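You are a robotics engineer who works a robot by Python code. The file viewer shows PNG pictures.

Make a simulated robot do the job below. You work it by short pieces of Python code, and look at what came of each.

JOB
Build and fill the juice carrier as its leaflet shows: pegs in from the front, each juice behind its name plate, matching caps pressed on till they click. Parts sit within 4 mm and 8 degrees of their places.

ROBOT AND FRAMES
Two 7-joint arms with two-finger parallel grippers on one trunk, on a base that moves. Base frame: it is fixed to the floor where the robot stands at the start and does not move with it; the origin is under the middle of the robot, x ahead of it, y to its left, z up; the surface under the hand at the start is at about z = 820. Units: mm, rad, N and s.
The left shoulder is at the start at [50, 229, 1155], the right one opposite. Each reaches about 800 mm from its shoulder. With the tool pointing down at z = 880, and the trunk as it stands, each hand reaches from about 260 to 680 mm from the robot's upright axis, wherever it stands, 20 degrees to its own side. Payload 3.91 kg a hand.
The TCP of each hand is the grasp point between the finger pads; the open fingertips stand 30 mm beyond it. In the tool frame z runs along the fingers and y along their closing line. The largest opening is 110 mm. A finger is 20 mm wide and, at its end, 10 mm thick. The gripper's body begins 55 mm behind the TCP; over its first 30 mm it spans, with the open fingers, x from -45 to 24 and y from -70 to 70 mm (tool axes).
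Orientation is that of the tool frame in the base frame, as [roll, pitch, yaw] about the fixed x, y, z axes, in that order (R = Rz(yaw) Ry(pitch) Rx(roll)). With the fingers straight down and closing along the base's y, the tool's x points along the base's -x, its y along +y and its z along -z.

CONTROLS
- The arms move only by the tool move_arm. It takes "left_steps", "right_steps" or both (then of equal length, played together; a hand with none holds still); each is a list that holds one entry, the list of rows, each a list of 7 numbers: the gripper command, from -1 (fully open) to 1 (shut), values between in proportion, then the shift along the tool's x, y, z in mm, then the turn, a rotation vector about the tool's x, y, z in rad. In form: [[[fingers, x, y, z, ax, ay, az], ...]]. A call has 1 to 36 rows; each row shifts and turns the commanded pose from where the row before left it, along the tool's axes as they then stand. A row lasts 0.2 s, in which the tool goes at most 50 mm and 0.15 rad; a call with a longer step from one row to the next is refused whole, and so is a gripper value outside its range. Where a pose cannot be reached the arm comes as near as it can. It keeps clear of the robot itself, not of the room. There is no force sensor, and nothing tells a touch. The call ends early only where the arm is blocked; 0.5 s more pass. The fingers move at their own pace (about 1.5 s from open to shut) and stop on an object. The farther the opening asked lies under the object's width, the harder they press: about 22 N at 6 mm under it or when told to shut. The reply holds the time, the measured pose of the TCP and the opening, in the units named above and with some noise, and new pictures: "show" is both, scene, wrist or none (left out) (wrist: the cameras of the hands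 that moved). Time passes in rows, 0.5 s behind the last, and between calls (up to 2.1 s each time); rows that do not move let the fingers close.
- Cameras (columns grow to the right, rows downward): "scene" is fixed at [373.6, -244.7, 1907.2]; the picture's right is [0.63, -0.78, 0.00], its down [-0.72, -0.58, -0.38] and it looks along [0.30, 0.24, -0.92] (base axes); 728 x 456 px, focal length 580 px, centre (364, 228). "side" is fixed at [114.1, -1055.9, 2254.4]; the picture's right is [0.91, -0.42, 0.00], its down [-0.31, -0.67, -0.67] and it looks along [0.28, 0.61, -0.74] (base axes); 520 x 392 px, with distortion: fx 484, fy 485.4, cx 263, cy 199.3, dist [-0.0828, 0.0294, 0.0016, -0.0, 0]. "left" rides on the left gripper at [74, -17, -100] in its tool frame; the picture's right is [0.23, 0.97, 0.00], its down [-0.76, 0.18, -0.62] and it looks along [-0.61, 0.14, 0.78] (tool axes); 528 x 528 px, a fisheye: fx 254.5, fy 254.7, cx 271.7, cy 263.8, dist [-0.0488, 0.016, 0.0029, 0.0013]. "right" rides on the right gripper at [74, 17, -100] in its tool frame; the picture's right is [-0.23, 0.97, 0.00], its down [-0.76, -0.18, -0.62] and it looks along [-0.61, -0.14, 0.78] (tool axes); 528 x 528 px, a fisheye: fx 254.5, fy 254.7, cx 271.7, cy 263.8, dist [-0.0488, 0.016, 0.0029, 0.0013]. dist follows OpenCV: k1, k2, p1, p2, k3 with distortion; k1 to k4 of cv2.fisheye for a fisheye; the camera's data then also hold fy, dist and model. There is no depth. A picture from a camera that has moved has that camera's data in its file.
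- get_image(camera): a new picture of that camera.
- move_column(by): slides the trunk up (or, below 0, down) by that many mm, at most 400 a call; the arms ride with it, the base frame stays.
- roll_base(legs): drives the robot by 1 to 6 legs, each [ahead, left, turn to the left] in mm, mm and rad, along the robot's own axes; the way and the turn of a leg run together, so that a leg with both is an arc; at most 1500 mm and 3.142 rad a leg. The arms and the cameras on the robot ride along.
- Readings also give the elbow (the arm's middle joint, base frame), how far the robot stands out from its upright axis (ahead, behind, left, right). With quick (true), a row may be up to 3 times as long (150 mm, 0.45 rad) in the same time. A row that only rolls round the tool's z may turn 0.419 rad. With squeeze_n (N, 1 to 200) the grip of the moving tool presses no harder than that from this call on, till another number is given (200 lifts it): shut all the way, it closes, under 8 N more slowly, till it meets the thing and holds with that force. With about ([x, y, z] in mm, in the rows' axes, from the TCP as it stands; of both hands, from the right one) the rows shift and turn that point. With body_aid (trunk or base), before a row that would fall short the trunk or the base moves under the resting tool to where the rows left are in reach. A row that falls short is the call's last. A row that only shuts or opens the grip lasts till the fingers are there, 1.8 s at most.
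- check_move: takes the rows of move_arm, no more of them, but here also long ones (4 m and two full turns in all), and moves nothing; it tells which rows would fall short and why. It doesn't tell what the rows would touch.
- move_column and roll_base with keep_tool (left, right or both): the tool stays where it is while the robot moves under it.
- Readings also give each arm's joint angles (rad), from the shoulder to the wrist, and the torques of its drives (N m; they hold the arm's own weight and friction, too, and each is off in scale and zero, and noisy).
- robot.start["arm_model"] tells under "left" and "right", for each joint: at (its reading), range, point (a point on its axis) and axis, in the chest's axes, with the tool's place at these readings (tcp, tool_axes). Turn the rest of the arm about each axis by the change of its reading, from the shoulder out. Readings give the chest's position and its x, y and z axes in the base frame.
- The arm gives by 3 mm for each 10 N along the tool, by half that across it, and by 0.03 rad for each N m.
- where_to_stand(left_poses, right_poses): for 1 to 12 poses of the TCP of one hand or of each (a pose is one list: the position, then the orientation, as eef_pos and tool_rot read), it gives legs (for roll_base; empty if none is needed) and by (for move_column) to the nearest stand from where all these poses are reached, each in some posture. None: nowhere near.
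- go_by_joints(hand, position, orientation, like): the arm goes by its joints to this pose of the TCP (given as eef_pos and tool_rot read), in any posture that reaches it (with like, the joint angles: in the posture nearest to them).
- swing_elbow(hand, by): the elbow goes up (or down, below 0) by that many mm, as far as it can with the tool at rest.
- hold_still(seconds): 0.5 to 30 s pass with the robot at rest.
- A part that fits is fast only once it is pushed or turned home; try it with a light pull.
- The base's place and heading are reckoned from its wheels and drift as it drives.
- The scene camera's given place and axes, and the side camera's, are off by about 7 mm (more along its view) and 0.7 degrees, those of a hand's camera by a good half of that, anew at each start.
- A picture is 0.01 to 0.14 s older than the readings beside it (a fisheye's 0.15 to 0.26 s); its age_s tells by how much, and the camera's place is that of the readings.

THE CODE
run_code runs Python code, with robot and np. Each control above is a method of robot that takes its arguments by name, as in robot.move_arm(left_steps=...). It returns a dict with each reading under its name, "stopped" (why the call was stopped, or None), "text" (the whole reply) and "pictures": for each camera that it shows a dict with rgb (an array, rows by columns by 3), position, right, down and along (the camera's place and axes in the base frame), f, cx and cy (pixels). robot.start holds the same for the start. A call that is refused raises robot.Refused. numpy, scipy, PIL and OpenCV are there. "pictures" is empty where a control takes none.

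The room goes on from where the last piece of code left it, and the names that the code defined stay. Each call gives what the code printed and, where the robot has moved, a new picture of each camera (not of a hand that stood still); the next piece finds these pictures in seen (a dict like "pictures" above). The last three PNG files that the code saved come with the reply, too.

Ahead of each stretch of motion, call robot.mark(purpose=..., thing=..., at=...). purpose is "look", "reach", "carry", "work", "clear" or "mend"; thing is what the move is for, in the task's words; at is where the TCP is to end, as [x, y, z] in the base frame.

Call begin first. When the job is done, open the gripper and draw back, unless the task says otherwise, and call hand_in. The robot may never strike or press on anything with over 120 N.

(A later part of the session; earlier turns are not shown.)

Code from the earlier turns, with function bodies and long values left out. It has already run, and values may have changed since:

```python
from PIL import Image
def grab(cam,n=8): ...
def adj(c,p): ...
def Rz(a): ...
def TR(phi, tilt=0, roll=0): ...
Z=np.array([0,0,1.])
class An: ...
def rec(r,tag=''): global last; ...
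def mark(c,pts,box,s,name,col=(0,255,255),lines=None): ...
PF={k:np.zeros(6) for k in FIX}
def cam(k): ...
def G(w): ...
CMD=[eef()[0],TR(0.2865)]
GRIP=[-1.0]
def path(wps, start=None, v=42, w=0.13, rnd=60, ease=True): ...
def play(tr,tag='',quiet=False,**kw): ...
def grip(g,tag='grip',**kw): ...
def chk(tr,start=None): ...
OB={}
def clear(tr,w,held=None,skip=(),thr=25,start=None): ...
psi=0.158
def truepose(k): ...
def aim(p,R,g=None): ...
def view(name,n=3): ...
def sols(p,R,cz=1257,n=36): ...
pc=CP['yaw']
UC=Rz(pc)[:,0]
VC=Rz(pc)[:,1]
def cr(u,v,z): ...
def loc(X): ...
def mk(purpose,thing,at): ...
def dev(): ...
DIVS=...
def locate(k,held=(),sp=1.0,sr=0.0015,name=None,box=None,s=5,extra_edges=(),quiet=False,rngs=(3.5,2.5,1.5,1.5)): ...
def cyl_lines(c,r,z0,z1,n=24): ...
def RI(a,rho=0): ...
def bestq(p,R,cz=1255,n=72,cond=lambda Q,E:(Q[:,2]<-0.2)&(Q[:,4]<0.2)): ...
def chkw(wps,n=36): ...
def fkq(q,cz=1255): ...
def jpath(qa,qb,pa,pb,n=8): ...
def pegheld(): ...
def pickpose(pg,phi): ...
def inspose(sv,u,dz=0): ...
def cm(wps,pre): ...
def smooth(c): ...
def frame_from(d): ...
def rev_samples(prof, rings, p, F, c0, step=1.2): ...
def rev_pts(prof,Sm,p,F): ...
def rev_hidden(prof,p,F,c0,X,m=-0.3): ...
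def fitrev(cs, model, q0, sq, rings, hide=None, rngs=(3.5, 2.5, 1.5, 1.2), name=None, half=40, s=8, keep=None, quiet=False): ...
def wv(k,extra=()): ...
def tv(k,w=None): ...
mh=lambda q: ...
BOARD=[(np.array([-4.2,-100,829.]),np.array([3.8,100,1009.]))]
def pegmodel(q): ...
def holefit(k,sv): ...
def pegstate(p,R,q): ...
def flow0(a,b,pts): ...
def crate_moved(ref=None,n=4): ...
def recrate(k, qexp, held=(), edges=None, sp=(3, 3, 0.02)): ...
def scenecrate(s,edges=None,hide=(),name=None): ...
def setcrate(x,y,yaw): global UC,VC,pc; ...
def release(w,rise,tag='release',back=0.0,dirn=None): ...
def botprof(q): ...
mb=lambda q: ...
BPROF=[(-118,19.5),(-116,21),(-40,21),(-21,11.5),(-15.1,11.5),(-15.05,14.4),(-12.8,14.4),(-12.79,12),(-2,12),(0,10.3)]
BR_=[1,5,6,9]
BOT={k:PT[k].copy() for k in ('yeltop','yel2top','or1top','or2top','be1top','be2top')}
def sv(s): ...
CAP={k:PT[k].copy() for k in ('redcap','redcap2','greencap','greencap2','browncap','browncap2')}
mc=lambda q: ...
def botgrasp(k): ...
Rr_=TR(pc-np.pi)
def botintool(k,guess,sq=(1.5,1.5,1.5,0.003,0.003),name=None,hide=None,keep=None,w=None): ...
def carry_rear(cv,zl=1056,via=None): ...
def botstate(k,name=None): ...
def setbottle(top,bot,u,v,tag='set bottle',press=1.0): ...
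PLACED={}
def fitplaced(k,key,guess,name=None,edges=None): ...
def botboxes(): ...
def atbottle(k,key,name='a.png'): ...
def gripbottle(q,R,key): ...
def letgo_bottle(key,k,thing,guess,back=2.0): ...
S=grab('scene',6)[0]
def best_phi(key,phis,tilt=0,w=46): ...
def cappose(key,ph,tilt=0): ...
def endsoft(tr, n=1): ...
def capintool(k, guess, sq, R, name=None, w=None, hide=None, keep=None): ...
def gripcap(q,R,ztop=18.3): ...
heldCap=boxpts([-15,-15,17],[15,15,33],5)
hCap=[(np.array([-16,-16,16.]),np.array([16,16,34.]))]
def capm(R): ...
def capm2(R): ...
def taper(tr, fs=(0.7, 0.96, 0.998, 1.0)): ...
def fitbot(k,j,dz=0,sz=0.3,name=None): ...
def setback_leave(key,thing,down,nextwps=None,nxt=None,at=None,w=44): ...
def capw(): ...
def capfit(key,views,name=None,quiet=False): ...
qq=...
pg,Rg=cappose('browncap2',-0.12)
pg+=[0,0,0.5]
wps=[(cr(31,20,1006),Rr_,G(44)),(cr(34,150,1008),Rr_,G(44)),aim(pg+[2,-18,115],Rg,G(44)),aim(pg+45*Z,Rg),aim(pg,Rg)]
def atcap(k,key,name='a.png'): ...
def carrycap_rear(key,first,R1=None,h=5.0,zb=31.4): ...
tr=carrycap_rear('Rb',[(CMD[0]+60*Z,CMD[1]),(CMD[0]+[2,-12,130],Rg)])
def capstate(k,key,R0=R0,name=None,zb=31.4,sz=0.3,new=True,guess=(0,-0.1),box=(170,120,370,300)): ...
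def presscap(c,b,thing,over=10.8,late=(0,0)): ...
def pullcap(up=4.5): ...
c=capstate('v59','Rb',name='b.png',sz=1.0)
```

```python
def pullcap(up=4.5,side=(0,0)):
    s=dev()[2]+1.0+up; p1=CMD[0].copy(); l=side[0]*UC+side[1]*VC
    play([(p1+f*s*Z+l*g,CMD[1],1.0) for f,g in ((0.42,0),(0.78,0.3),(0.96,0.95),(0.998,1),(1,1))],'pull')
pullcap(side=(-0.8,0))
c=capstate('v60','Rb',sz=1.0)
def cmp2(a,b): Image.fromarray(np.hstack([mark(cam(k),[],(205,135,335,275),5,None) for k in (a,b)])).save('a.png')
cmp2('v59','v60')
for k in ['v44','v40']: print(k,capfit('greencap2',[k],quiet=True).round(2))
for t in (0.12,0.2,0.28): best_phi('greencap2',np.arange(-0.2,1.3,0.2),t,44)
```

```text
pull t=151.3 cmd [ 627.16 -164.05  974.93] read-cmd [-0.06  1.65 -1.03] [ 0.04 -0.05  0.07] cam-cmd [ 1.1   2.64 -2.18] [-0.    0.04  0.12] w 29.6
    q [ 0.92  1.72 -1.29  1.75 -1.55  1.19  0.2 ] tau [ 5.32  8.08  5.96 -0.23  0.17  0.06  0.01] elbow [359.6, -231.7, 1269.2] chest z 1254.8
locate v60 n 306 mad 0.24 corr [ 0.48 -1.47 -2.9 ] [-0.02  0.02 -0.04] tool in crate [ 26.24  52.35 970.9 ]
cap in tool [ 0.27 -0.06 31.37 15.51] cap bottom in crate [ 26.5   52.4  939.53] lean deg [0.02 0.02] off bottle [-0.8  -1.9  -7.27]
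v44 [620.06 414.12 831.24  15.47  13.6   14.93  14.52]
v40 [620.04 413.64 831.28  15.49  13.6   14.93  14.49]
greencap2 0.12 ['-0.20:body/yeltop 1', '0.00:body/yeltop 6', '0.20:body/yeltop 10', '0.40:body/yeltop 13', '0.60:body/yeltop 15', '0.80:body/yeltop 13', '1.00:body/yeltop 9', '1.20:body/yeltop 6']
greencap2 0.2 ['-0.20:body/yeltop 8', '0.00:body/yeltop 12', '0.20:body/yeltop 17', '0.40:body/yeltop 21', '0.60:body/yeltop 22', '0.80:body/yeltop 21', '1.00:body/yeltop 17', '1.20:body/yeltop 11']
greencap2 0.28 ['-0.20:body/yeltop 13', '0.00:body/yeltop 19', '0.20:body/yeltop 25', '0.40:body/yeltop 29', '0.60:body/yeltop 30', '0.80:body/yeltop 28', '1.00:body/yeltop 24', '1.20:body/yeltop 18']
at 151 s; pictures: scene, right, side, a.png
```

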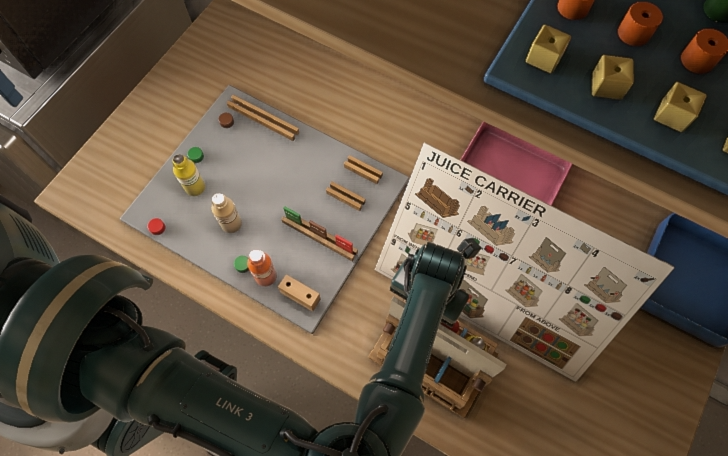

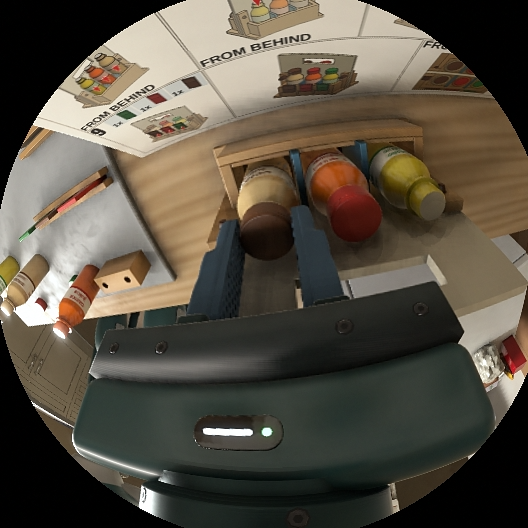

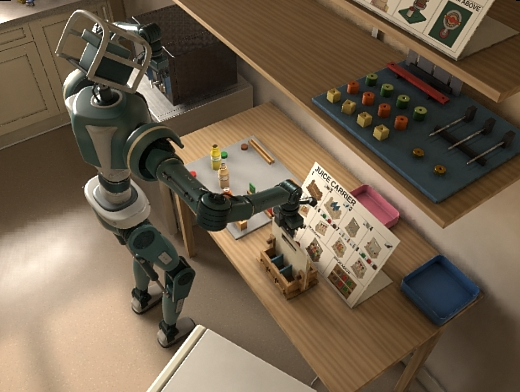

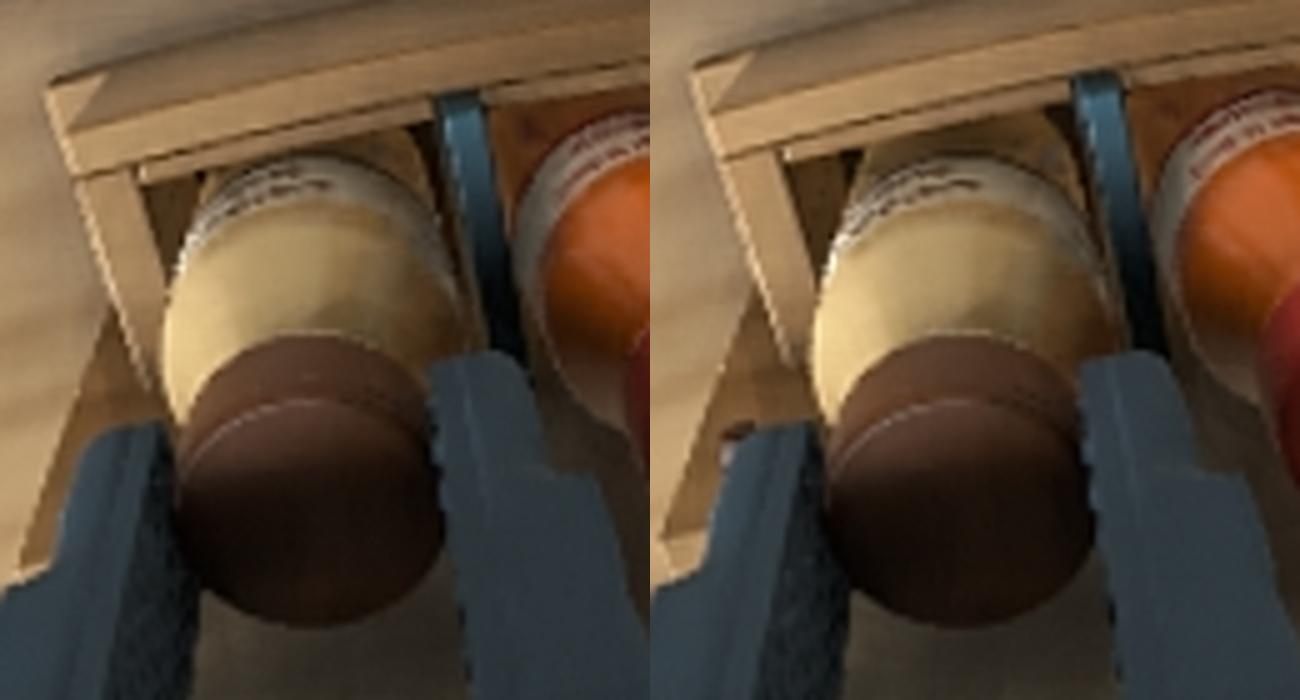

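```python
CAP['greencap2'][:2]=[620.05,413.9]
for j in ['yeltop','be1top','or1top']:
    for k in ['v44','v40']:
        hide=[(BPROF,BOT[i],np.eye(3)) for i in BOT if i!=j and i in OB]
        try: print(j,k,BOT[j],end=' '); fitrev([wv(k)],lambda q:(BPROF,np.array(q),np.eye(3)),np.r_[BOT[j][:2],949.5],[3,3,0.3],BR_,hide=hide)
        except Exception as e: print(e)
PLACED['Rb'][:2]=[27.0,52.6]
TG=0.16; Rg=TR(psi-np.pi+0.55,TG); ctr=np.r_[CAP['greencap2'][:2],831.6+9]; pg=ctr-Rg@[0,0,24.5]; print(pg,pg+30*Rg[:,2])
BP=np.array([1.0,1.6,-0.5])
st=(CMD[0]+27*Z,CMD[1])
wps=[(cr(31,75,1006),Rr_,G(44)),(cr(36,160,1008),Rr_,G(44)),(np.r_[650,250,1000],TR(psi-np.pi+0.35,TG*0.7)),aim(pg+[25,-5,105],Rg,G(44)),aim(pg+[5,3,40],Rg),aim(pg,Rg)]
tr=taper(path(wps,start=st,rnd=40,v=44)); clear(tr,44,thr=30,start=st); chk(tr,st)
```

```text
yeltop v44 [569.21 363.78 949.07] fitrev [570.3, 365.705, 949.496] n 76 mad 0.10
yeltop v40 [569.21 363.78 949.07] fitrev [567.707, 363.887, 948.97] n 388 mad 0.24
be1top v44 [558.01 248.99 949.99] numpy/_core/fromnumeric.py:3860: RuntimeWarning: Mean of empty slice.
  return _methods._mean(a, axis=axis, dtype=dtype,
numpy/_core/_methods.py:144: RuntimeWarning: invalid value encountered in scalar divide
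  ret = ret.dtype.type(ret / rcount)
fitrev [558.01, 248.986, 949.5] n 0 mad nan
be1top v40 [558.01 248.99 949.99] fitrev [556.951, 248.961, 949.318] n 199 mad 0.23
or1top v44 [521.62 120.77 949.28] fitrev [520.574, 122.921, 949.485] n 42 mad 0.10
or1top v40 [521.62 120.77 949.28] fitrev [521.619, 120.775, 949.5] n 0 mad nan
[623.02 416.44 864.79] [619.38 413.33 835.17]
rows 20 near: {'fing/board': (13.9, 0), 'fing/Ro': (28.8, 0), 'fing/Rb': (24.8, 0), 'fing/table': (9.1, 19), 'body/yeltop': (18.2, 19), 'up/yeltop': (25.0, 19)}
check: every row is in reach
at 151 s; pictures: scene, side
```

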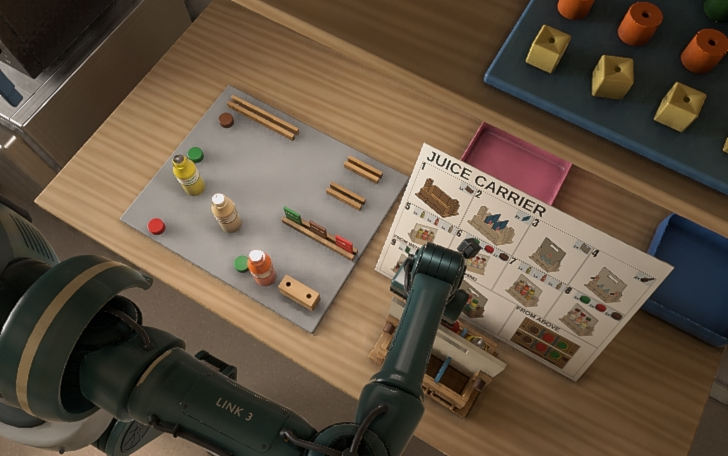

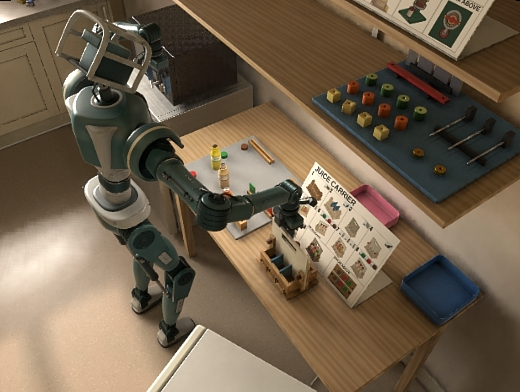

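```python
sols(pg,Rg,1254,36)
print(); sols(np.r_[662,306,968],TR(psi-np.pi),1254,24)
```

```text
[ 1.16  0.03 -1.58  1.02 -1.82  1.47  0.59] m 0.43 [ 555.04  159.83 1128.69]
    [ 1.07  0.02 -1.43  1.02 -1.98  1.55  0.57] m 0.43 [ 545.03  158.42 1108.23]
    [ 0.99  0.01 -1.27  1.02 -2.13  1.63  0.53] m 0.38 [ 532.73  159.97 1089.08]
    [ 0.91 -0.02 -1.12  1.02 -2.28  1.7   0.47] m 0.31 [ 518.5   164.46 1071.81]
    [ 0.84 -0.07 -0.97  1.02 -2.45  1.76  0.41] m 0.25 [ 502.79  171.73 1056.95]
    [ 0.78 -0.12 -0.82  1.02 -2.61  1.81  0.34] m 0.20 [ 486.06  181.58 1044.96]
    [ 0.72 -0.18 -0.68  1.02 -2.78  1.84  0.26] m 0.08 [ 468.82  193.69 1036.2 ]
    [ 0.67 -0.25 -0.54  1.02 -2.96  1.87  0.17] m -0.10 [ 451.61  207.71 1030.92]
    [ 0.59 -0.48 -0.1   1.02  2.79  1.84 -0.09] m -0.08 [ 405.2   256.69 1037.11]
    [ 1.64 -0.26 -2.63  1.02 -0.66  0.92  0.4 ] m -0.06 [ 545.81  238.87 1256.03]
    [ 1.59 -0.19 -2.49  1.02 -0.85  0.98  0.47] m 0.08 [ 555.65  222.41 1243.66]
    [ 1.53 -0.13 -2.34  1.02 -1.04  1.05  0.53] m 0.22 [ 562.86  206.98 1228.47]
    [ 1.47 -0.07 -2.2   1.02 -1.21  1.13  0.57] m 0.33 [ 567.23  193.05 1210.94]
    [ 1.4  -0.03 -2.05  1.02 -1.37  1.21  0.6 ] m 0.37 [ 568.63  181.04 1191.59]
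    [ 1.32  0.   -1.89  1.02 -1.52  1.3   0.61] m 0.40 [ 567.02  171.32 1171.01]
    [ 1.24  0.02 -1.74  1.02 -1.68  1.38  0.61] m 0.42 [ 562.44  164.17 1149.83]

    [ 1.35  0.51 -1.56  1.59 -1.77  1.47  1.22] m 0.54 [ 585.46   17.09 1191.56]
    [ 1.14  0.49 -1.28  1.59 -1.95  1.65  1.17] m 0.35 [ 570.59   20.01 1140.47]
    [ 0.95  0.41 -1.01  1.59 -2.15  1.82  1.08] m 0.18 [ 549.51   34.58 1093.74]
    [ 0.8   0.29 -0.77  1.59 -2.37  1.97  0.95] m 0.04 [ 523.64   59.82 1054.56]
    [ 0.68  0.15 -0.56  1.59 -2.62  2.08  0.78] m -0.08 [ 494.76   93.99 1025.61]
    [ 2.01  0.16 -2.57  1.59 -0.93  0.74  1.04] m -0.01 [ 570.07  114.12 1370.54]
    [ 1.89  0.3  -2.36  1.59 -1.19  0.91  1.17] m 0.21 [ 585.13   76.25 1336.19]
    [ 1.74  0.41 -2.12  1.59 -1.41  1.09  1.23] m 0.45 [ 592.99   46.2  1292.88]
    [ 1.55  0.49 -1.85  1.59 -1.59  1.28  1.24] m 0.71 [ 593.1    26.02 1243.55]
at 151 s; pictures: none, as the robot has not moved
```

```python
setback_leave('Rb','brown cap',5.3)
mk('reach','green cap',pg)
play(taper(path(wps,rnd=40,v=44)),'to green cap')
q,R=atcap('v61','greencap2'); print('aimed at',Rg.T@(np.r_[CAP['greencap2'][:2],831.6]-pg))
```

```text
to green cap t=157.0 cmd [622.02 414.84 865.29] read-cmd [ 1.48  1.26 -0.69] [ 0.04  0.18 -0.31] cam-cmd [0.74 0.98 0.39] [ 0.16  0.13 -0.26] w 44.5
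    q [ 1.11  0.03 -1.5   1.01 -1.9   1.51  0.58] tau [15.64 -2.01  4.38  2.12  0.23  0.06 -0.02] elbow [552.8, 158.9, 1117.9] chest z 1255.2
expected [ 1.72 -0.41 33.92]
fitrev [1.725, 0.766, 33.522, 15.509, 13.6, 15.077, 14.59] n 140 mad 0.19
cap world [620.86 413.05 831.69]
aimed at [ 1.43 -0.   33.39]
at 157 s; pictures: scene, right, side, a.png
```

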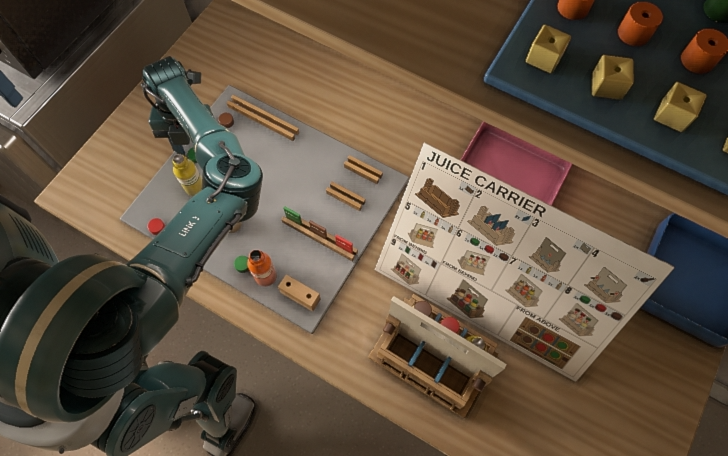

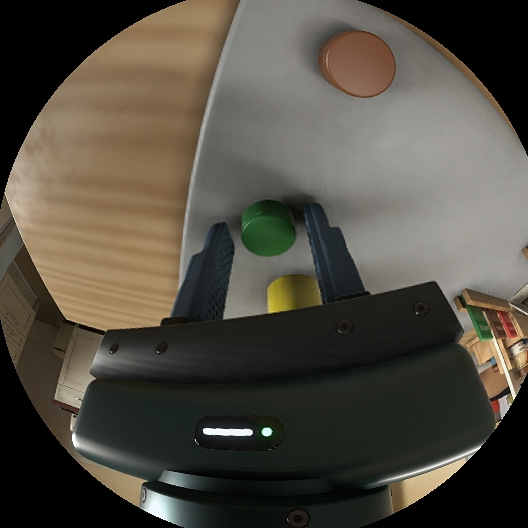

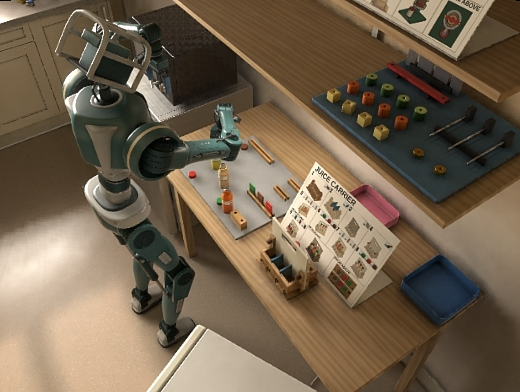

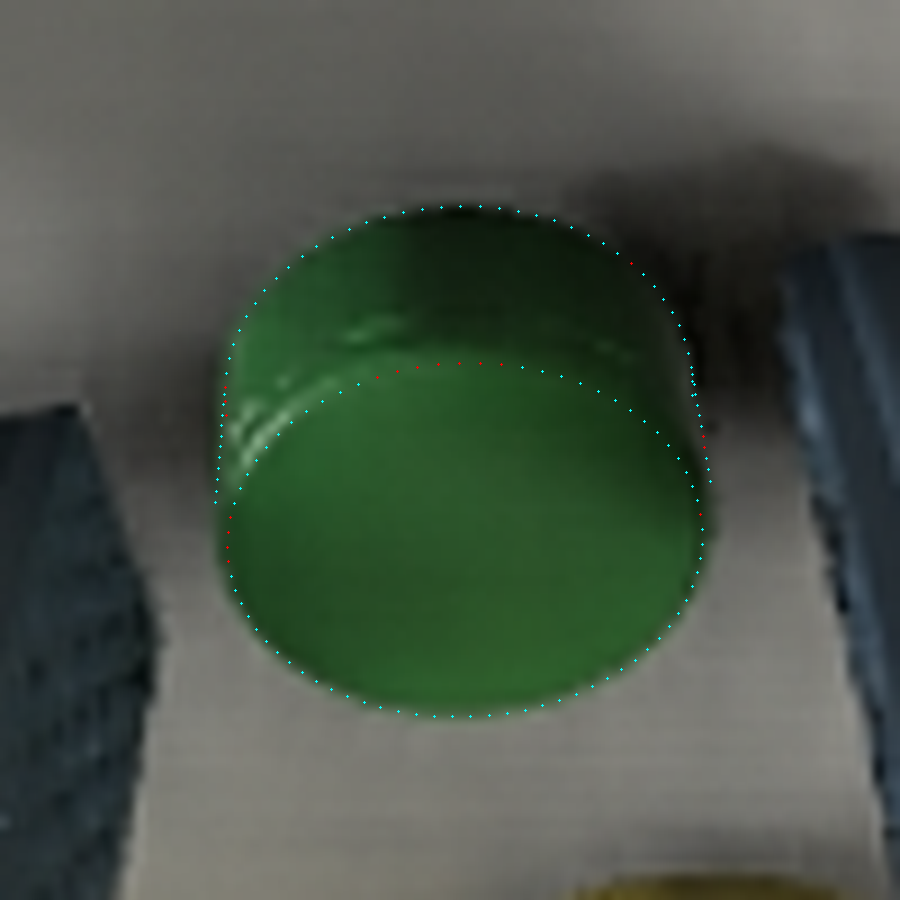

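```python
Rt=TR(pc-np.pi,TG); print(np.round(Rr_-TR(pc-np.pi),4).max())
BP=np.array([1.0,1.0,-2.6]); PLACED['Ry'][:2]=[25.3,-52.95]
B=PLACED['Ry']; e=-Rt@np.array([1.6,0,33.5])
wps=[(CMD[0]+[4,3,45],CMD[1]),(CMD[0]+[28,-8,115],Rg),(np.r_[655,250,1002],TR(psi-np.pi+0.35,TG)),(cr(42,135,975)+e,Rt),aim(cr(B[0]+5,B[1]+15,971)+e,Rt),aim(cr(B[0],B[1],946.8+5)+e,Rt)]
tr=taper(path(wps,rnd=45,v=44)); clear(tr,30,held=heldCap,thr=25); chk(tr)
```

```text
0.0
rows 23 near: {'fing/table': (20.8, 0), 'body/yeltop': (25.0, 0), 'held/table': (17.1, 0), 'held/board': (3.9, 22), 'fing/board': (9.3, 22), 'fing/Rb': (23.4, 16), 'held/Rb': (20.6, 16), 'fing/Ro': (14.6, 19), 'held/Ro': (16.6, 18), 'fing/Ry': (7.8, 21), 'held/Ry': (3.8, 22)}
check: every row is in reach
at 157 s; pictures: scene, side
```

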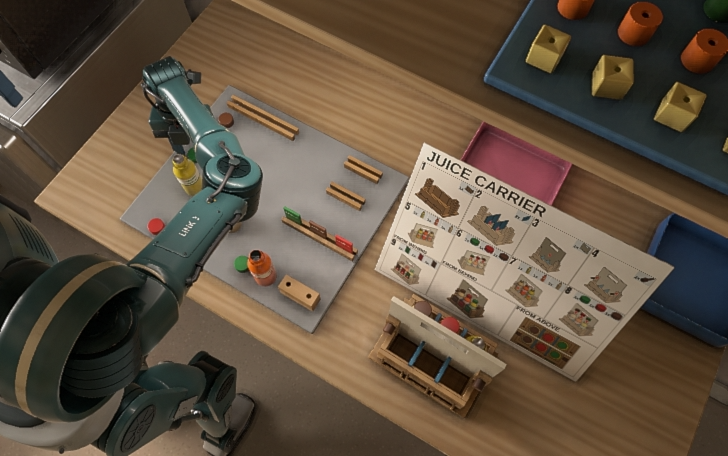

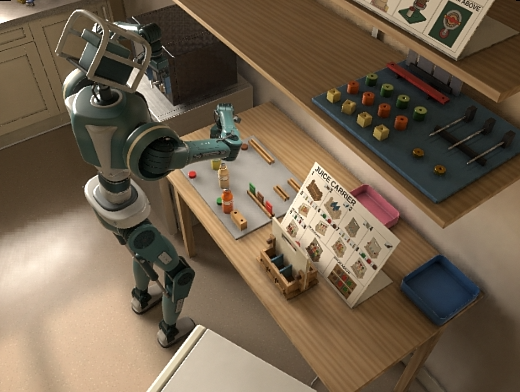

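```python
grip(1.0,'grip cap')
mk('carry','green cap',cr(B[0],B[1],935.5)+e); play(tr,'carry green cap')
RT0=Rz(0)@TR(-np.pi,TG); hCap=[(np.array([-17,-16,15.]),np.array([18,16,37.]))]
c=capstate('v62','Ry',R0=RT0,zb=33.5,guess=(1.7,0),name='b.png'); qb=fitbot('v62','Ry')
clear([(CMD[0]-17*Z,CMD[1],1)],30,thr=40)
```

```text
grip cap t=157.8 cmd [622.02 414.84 865.29] read-cmd [ 1.58  1.06 -0.79] [ 0.04  0.18 -0.31] cam-cmd [0.84 0.8  0.29] [ 0.16  0.12 -0.28] w 30.0
    q [ 1.11  0.03 -1.5   1.01 -1.9   1.51  0.58] tau [16.05 -2.44  4.34  2.13  0.25  0.1  -0.01] elbow [552.8, 158.9, 1117.9] chest z 1255.2
carry green cap t=162.5 cmd [ 643.08 -268.53  987.73] read-cmd [ 0.62  1.03 -0.13] [ 0.05  0.35 -0.12] cam-cmd [ 0.93  2.42 -1.41] [ 0.01  0.18 -0.09] w 43.9
    q [ 0.95  1.59 -1.24  1.25 -1.49  1.46 -0.18] tau [ 5.27  8.78  5.23 -0.46  0.09  0.1   0.04] elbow [386.3, -224.6, 1253.7] chest z 1255.2
locate v62 n 327 mad 0.23 corr [-0.02  0.16 -3.1 ] [ 0.01 -0.01 -0.01] tool in crate [ 28.82 -52.13 983.64]
cap in tool [ 0.61 -0.12 33.48 15.49] cap bottom in crate [ 23.93 -51.96 950.52] lean deg [ 0.28 -0.07] off bottle [-1.37  0.99  3.72]
fitrev [25.419, -52.193, 946.952] n 235 mad 0.15
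rows 1 near: {'fing/postR': (16.9, 0), 'fing/board': (9.3, 0), 'fing/Ry': (0.3, 0), 'fing/Ro': (15.5, 0), 'body/board': (21.1, 0)}
at 163 s; pictures: scene, right, side, b.png
```

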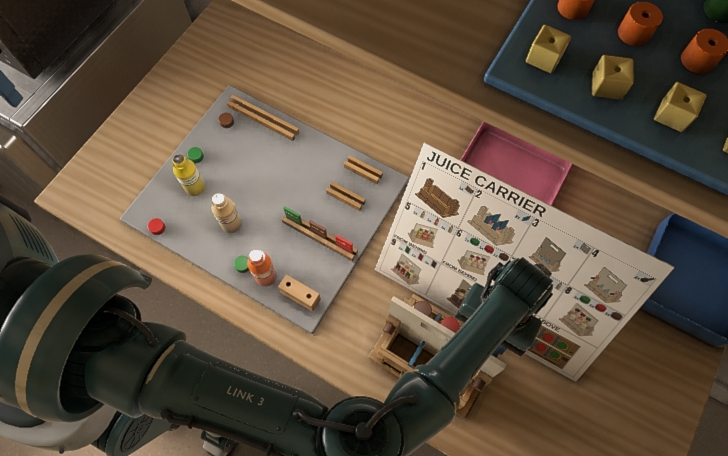

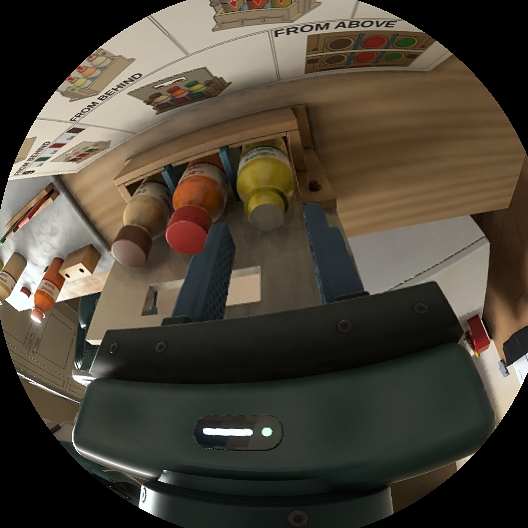

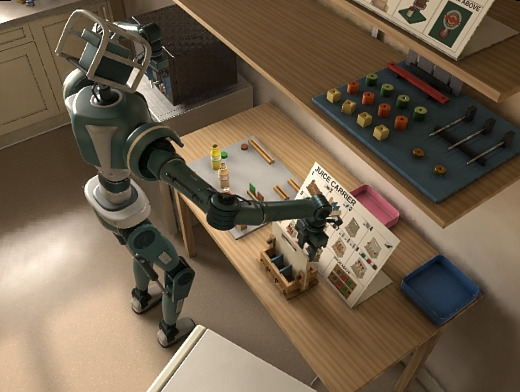

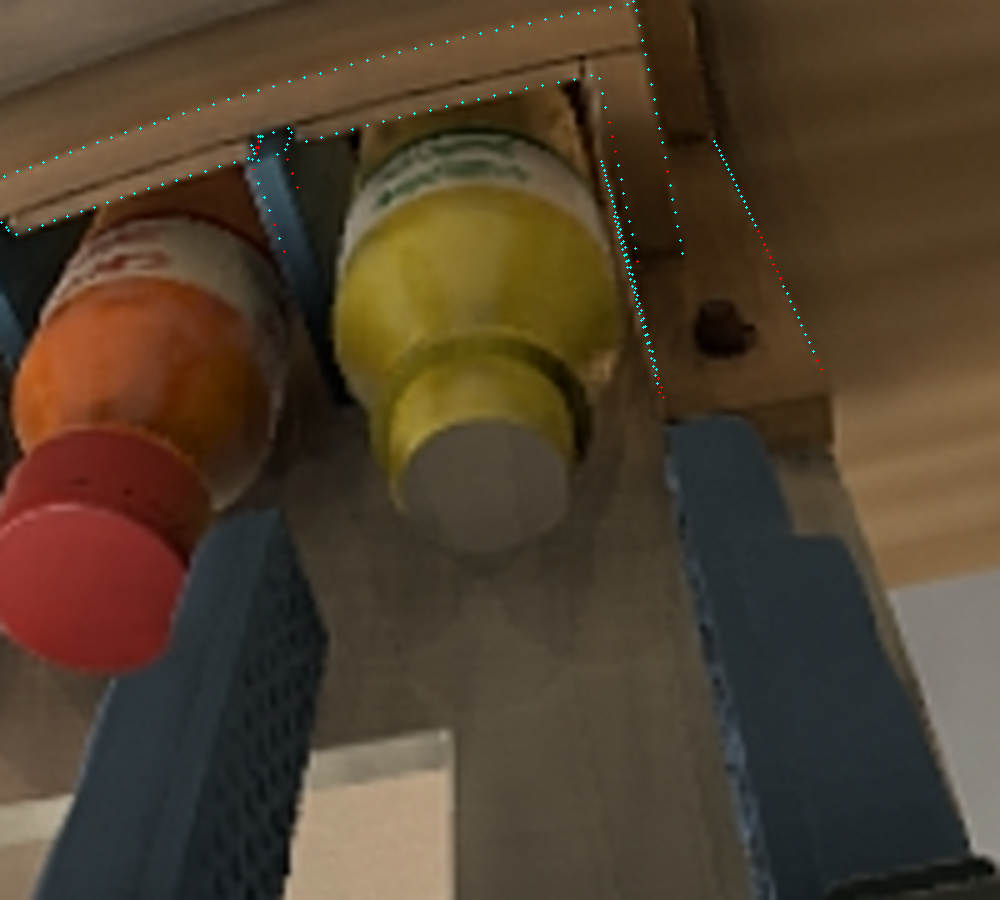

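```python
S2_=grab('scene',6)[0]; sd=grab('side',6)[0]
a=mark(adj(S,PF['S']),[],(160,125,240,205),7,None); b=mark(adj(S2_,PF['S']),[],(160,125,240,205),7,None)
Image.fromarray(np.hstack([a,b])).save('a.png')
for s in (S,S2_):
    hide=[(BPROF,BOT[j],np.eye(3)) for j in BOT if j in OB]
    fitrev([sv(s)],capw(),np.r_[CAP['greencap2'][:2],831.3,15.5,13.6,15.1,14.4],[4,4,0.1,0.05,0.1,0.1,0.1],[0,2],hide=hide)
for s in (S,S2_): fitrev([sv(s)],lambda q:(BPROF,np.array(q),np.eye(3)),np.r_[BOT['yeltop'][:2],949.5],[3,3,0.1],BR_)
```

```text
fitrev [621.102, 412.812, 831.299, 15.488, 13.6, 15.081, 14.415] n 131 mad 0.14
fitrev [620.657, 412.872, 831.299, 15.486, 13.6, 15.08, 14.409] n 129 mad 0.17
fitrev [568.597, 363.868, 949.498] n 355 mad 0.16
fitrev [568.651, 363.793, 949.499] n 355 mad 0.15
at 163 s; pictures: a.png
```

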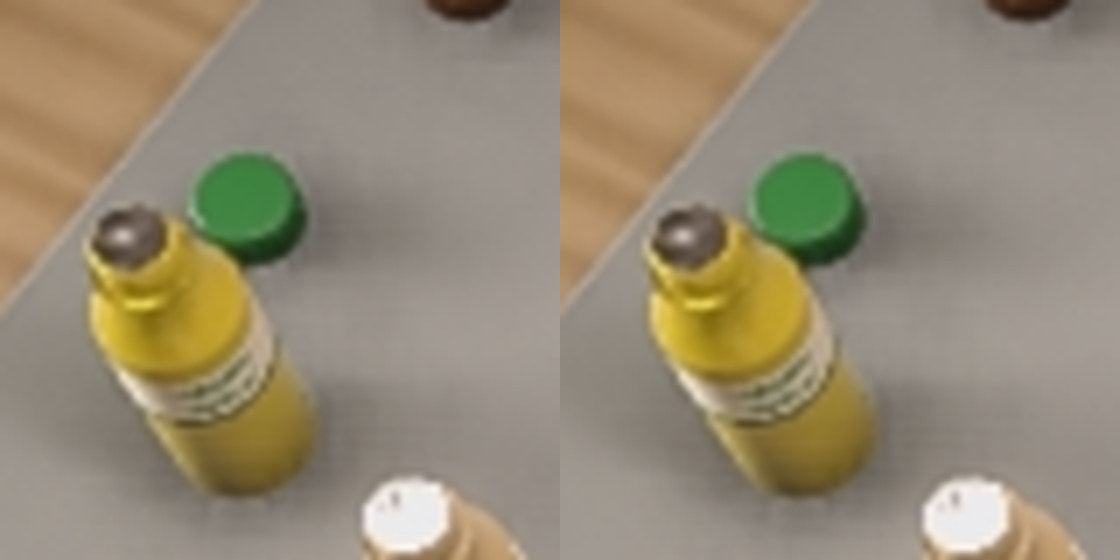

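```python
def hold(tr): return [(p,R,1.0) for p,R,g in tr]
def carry(tr,tag):
    assert GRIP[0]==1.0 and last['right_gripper_width']>2, 'nothing is held'
    return play(hold(tr),tag)
BP=np.array([1.1,1.2,-0.4]); CAP['greencap2'][:2]=[620.4,413.2]
ctr=np.r_[CAP['greencap2'][:2],831.6+9]; pg=ctr-Rg@[0,0,24.7]
wps=[(CMD[0]+[2,5,22],Rt),(cr(42,150,1012),Rt),(np.r_[652,250,1000],TR(psi-np.pi+0.35,TG)),aim(pg+[25,-5,105],Rg),aim(pg+[5,3,40],Rg),aim(pg,Rg)]
tr=taper(path(wps,rnd=40,v=45)); clear(tr,44,thr=25); chk(tr)
mk('mend','green cap',pg); play(tr,'back to green cap')
q,R=atcap('v63','greencap2')
```

```text
rows 23 near: {'fing/board': (10.7, 0), 'fing/Ry': (17.7, 0), 'fing/Ro': (13.5, 0), 'fing/table': (9.2, 22), 'body/yeltop': (18.3, 22), 'up/yeltop': (25.0, 22)}
check: every row is in reach
back to green cap t=167.2 cmd [622.29 414.56 865.38] read-cmd [2.91 1.84 0.62] [-0.03 -0.1  -0.21] cam-cmd [ 2.56  1.64 -0.14] [-0.06 -0.17 -0.19] w 43.9
    q [ 1.11  0.03 -1.5   1.01 -1.91  1.51  0.58] tau [16.04 -2.5   4.42  2.41  0.26  0.12  0.01] elbow [550.7, 155.5, 1119.6] chest z 1255.6
expected [ 0.14 -0.74 34.58]
fitrev [0.552, -0.675, 34.106, 15.508, 13.6, 15.105, 14.636] n 140 mad 0.16
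cap world [620.81 413.46 831.7 ]
at 167 s; pictures: scene, right, side, a.png
```

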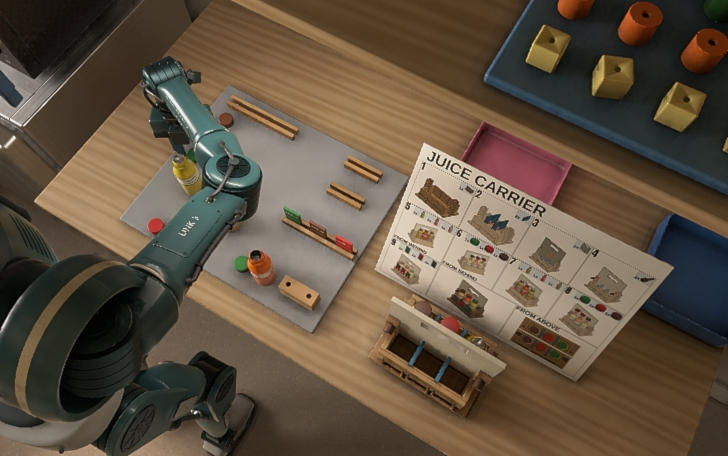

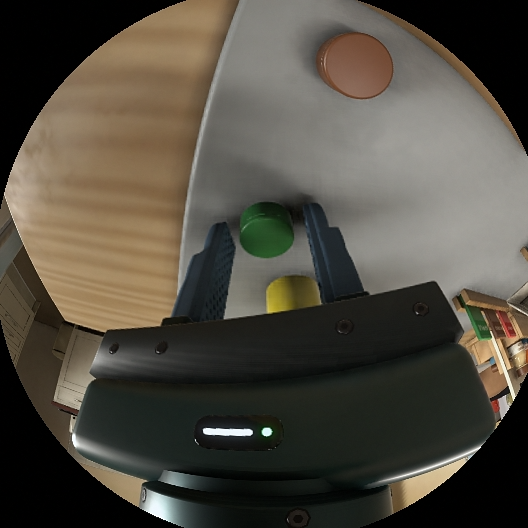

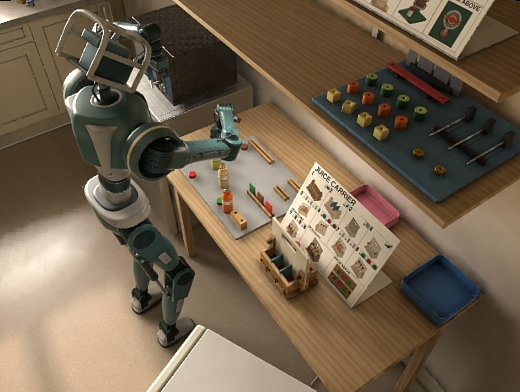

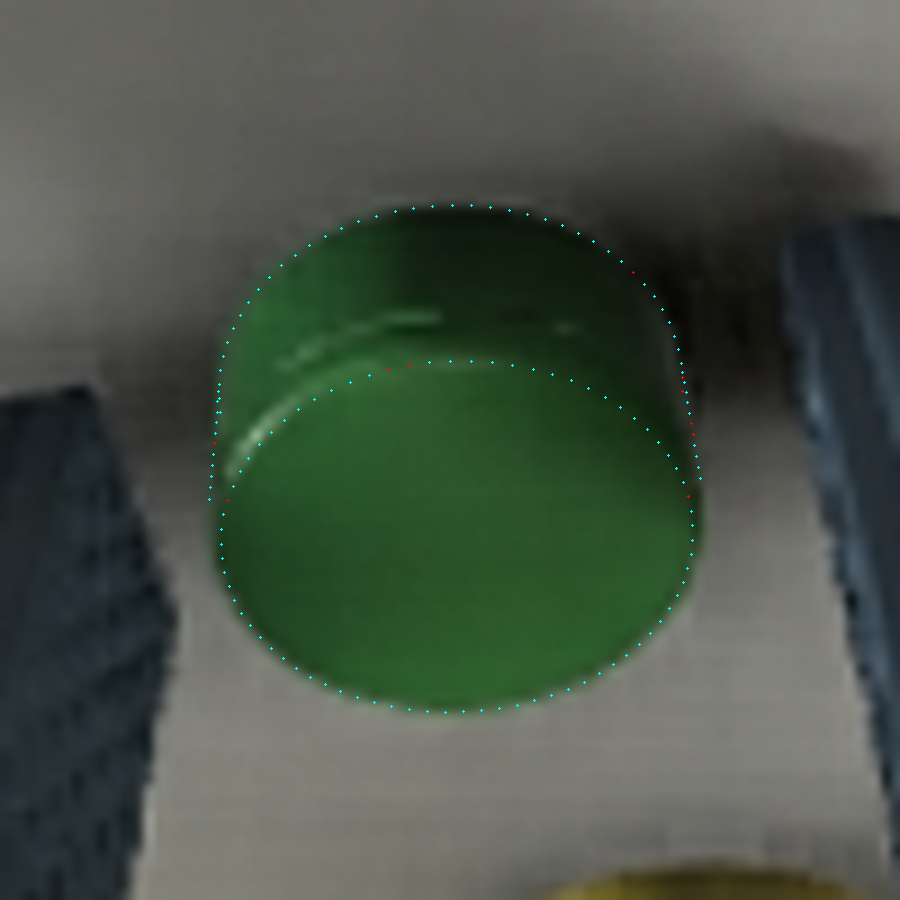

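```python
grip(1.0,'grip cap')
BP=np.array([0.6,1.7,-3.4]); PLACED['Ry'][:2]=[25.4,-52.6]
B=PLACED['Ry']; e=-Rt@np.array([0.5,0,34.1])
wps=[(CMD[0]+[4,3,45],CMD[1]),(CMD[0]+[28,-8,115],Rg),(np.r_[655,250,1002],TR(psi-np.pi+0.35,TG)),(cr(42,135,976)+e,Rt),aim(cr(B[0]+5,B[1]+15,971)+e,Rt),aim(cr(B[0],B[1],946.8+5)+e,Rt)]
tr=taper(path(wps,rnd=45,v=44))
mk('carry','green cap',cr(B[0],B[1],935.5)+e); carry(tr,'carry green cap')
c=capstate('v64','Ry',R0=RT0,zb=34.1,guess=(0.5,0),name='b.png'); qb=fitbot('v64','Ry')
```

```text
grip cap t=168.0 cmd [622.29 414.56 865.38] read-cmd [2.71 1.94 0.92] [ 0.01 -0.07 -0.22] cam-cmd [2.47 1.75 0.05] [-0.04 -0.16 -0.18] w 29.8
    q [ 1.11  0.03 -1.5   1.01 -1.91  1.51  0.58] tau [15.93 -2.37  4.26  2.09  0.26  0.1  -0.01] elbow [550.7, 155.5, 1119.6] chest z 1255.6
carry green cap t=172.9 cmd [ 644.71 -268.73  988.94] read-cmd [ 0.49  2.63 -0.54] [ 0.07  0.18 -0.35] cam-cmd [-1.45  1.83  0.36] [ 0.02  0.23 -0.35] w 29.8
    q [ 0.95  1.59 -1.24  1.25 -1.49  1.46 -0.18] tau [ 5.13  8.04  5.17 -0.96  0.15  0.08  0.01] elbow [388.0, -224.9, 1252.4] chest z 1255.6
locate v64 n 372 mad 0.28 corr [ 0.94 -0.82 -2.55] [ 0.07  0.   -0.01] tool in crate [ 30.41 -52.66 986.1 ]
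cap in tool [ 0.57  0.09 34.09 15.5 ] cap bottom in crate [ 25.42 -52.62 952.37] lean deg [ 0.2  -0.16] off bottle [ 0.02 -0.02  5.57]
fitrev [25.706, -52.323, 947.061] n 237 mad 0.18
at 173 s; pictures: scene, right, side, b.png
```

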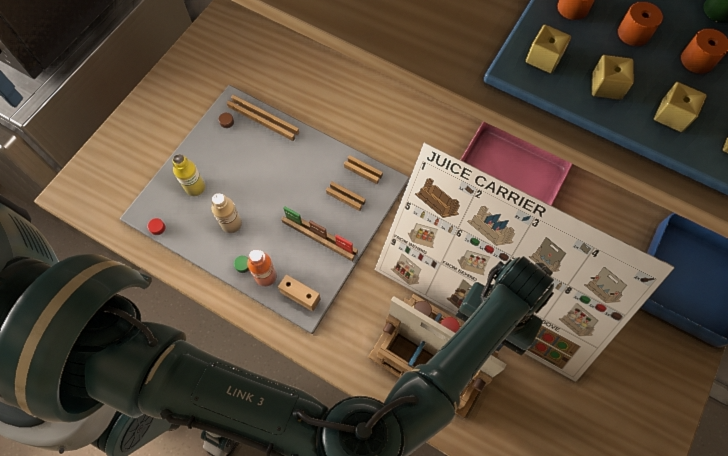

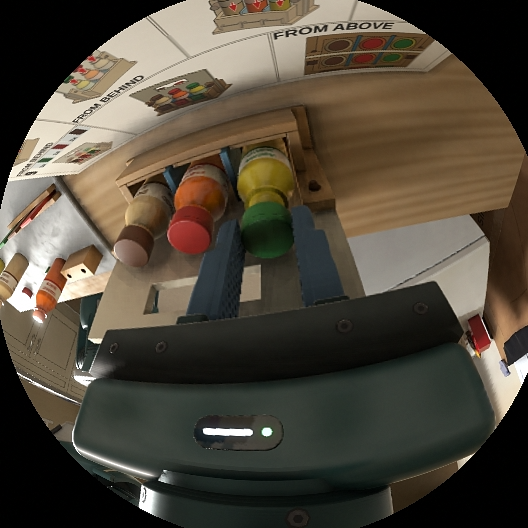

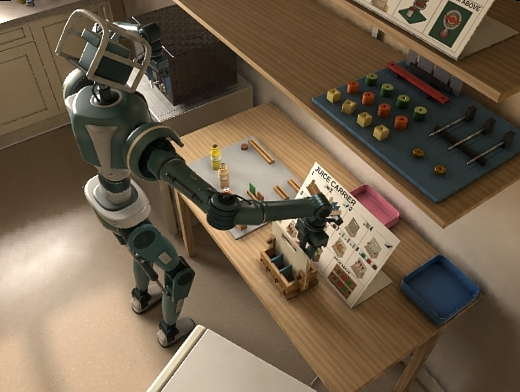

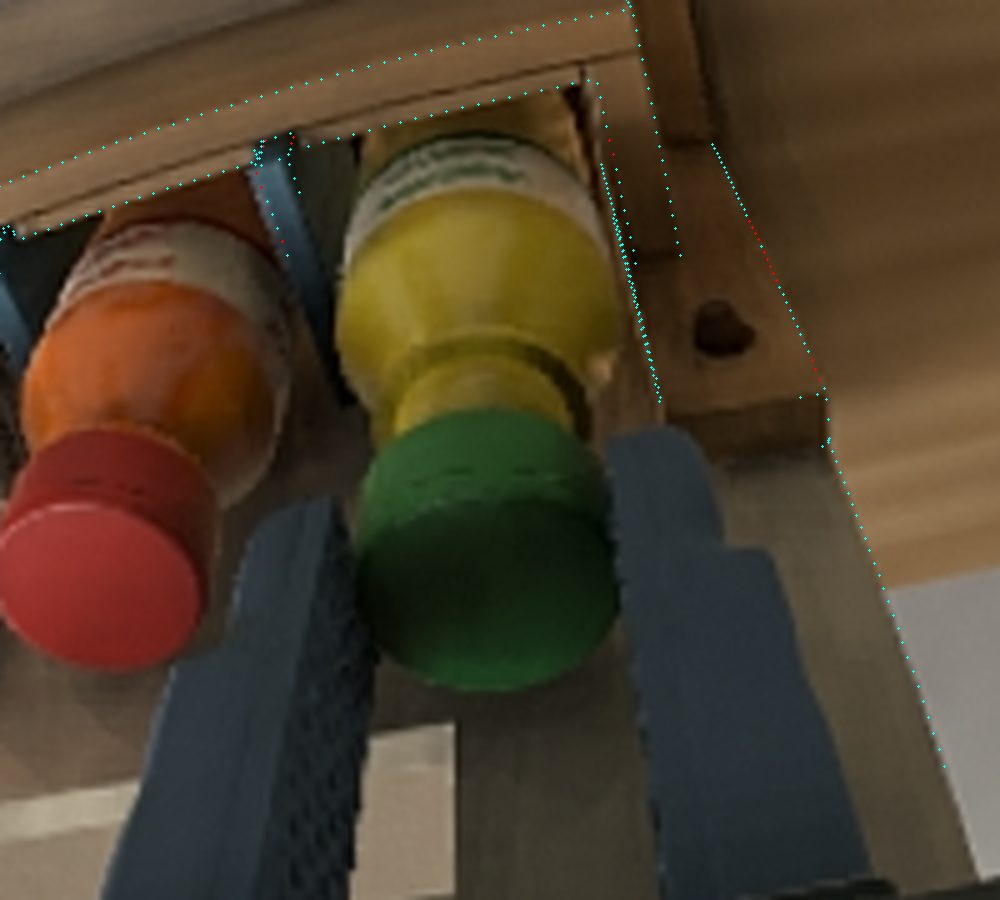

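```python
presscap(c,[25.5,-52.4],'green cap',over=11.2,late=(-0.7,0))
c=capstate('v65','Ry',R0=RT0,zb=34.1,guess=(0.5,0),name='b.png',sz=1.0); qb=fitbot('v65','Ry')
```

```text
press cap t=174.6 cmd [ 644.07 -268.58  961.67] read-cmd [ 0.23  1.28 10.23] [-0.01 -0.17 -0.5 ] cam-cmd [ 0.25  2.06 10.05] [-0.05 -0.13 -0.47] w 29.8
    q [ 0.92  1.57 -1.26  1.22 -1.48  1.41 -0.19] tau [ 0.39  3.79  0.69  0.14  0.22 -0.65  0.04] elbow [394.0, -221.1, 1249.7] chest z 1256.3
locate v65 n 335 mad 0.30 corr [ 0.19 -0.66 -3.23] [ 0.05  0.02 -0.01] tool in crate [ 29.85 -52.8  968.56]
cap in tool [ 0.56 -0.1  33.75 15.52] cap bottom in crate [ 25.12 -52.66 935.14] lean deg [-0.16 -0.  ] off bottle [ -0.28  -0.06 -11.66]
fitrev [25.67, -52.716, 946.992] n 168 mad 0.16
at 175 s; pictures: scene, right, side, b.png
```

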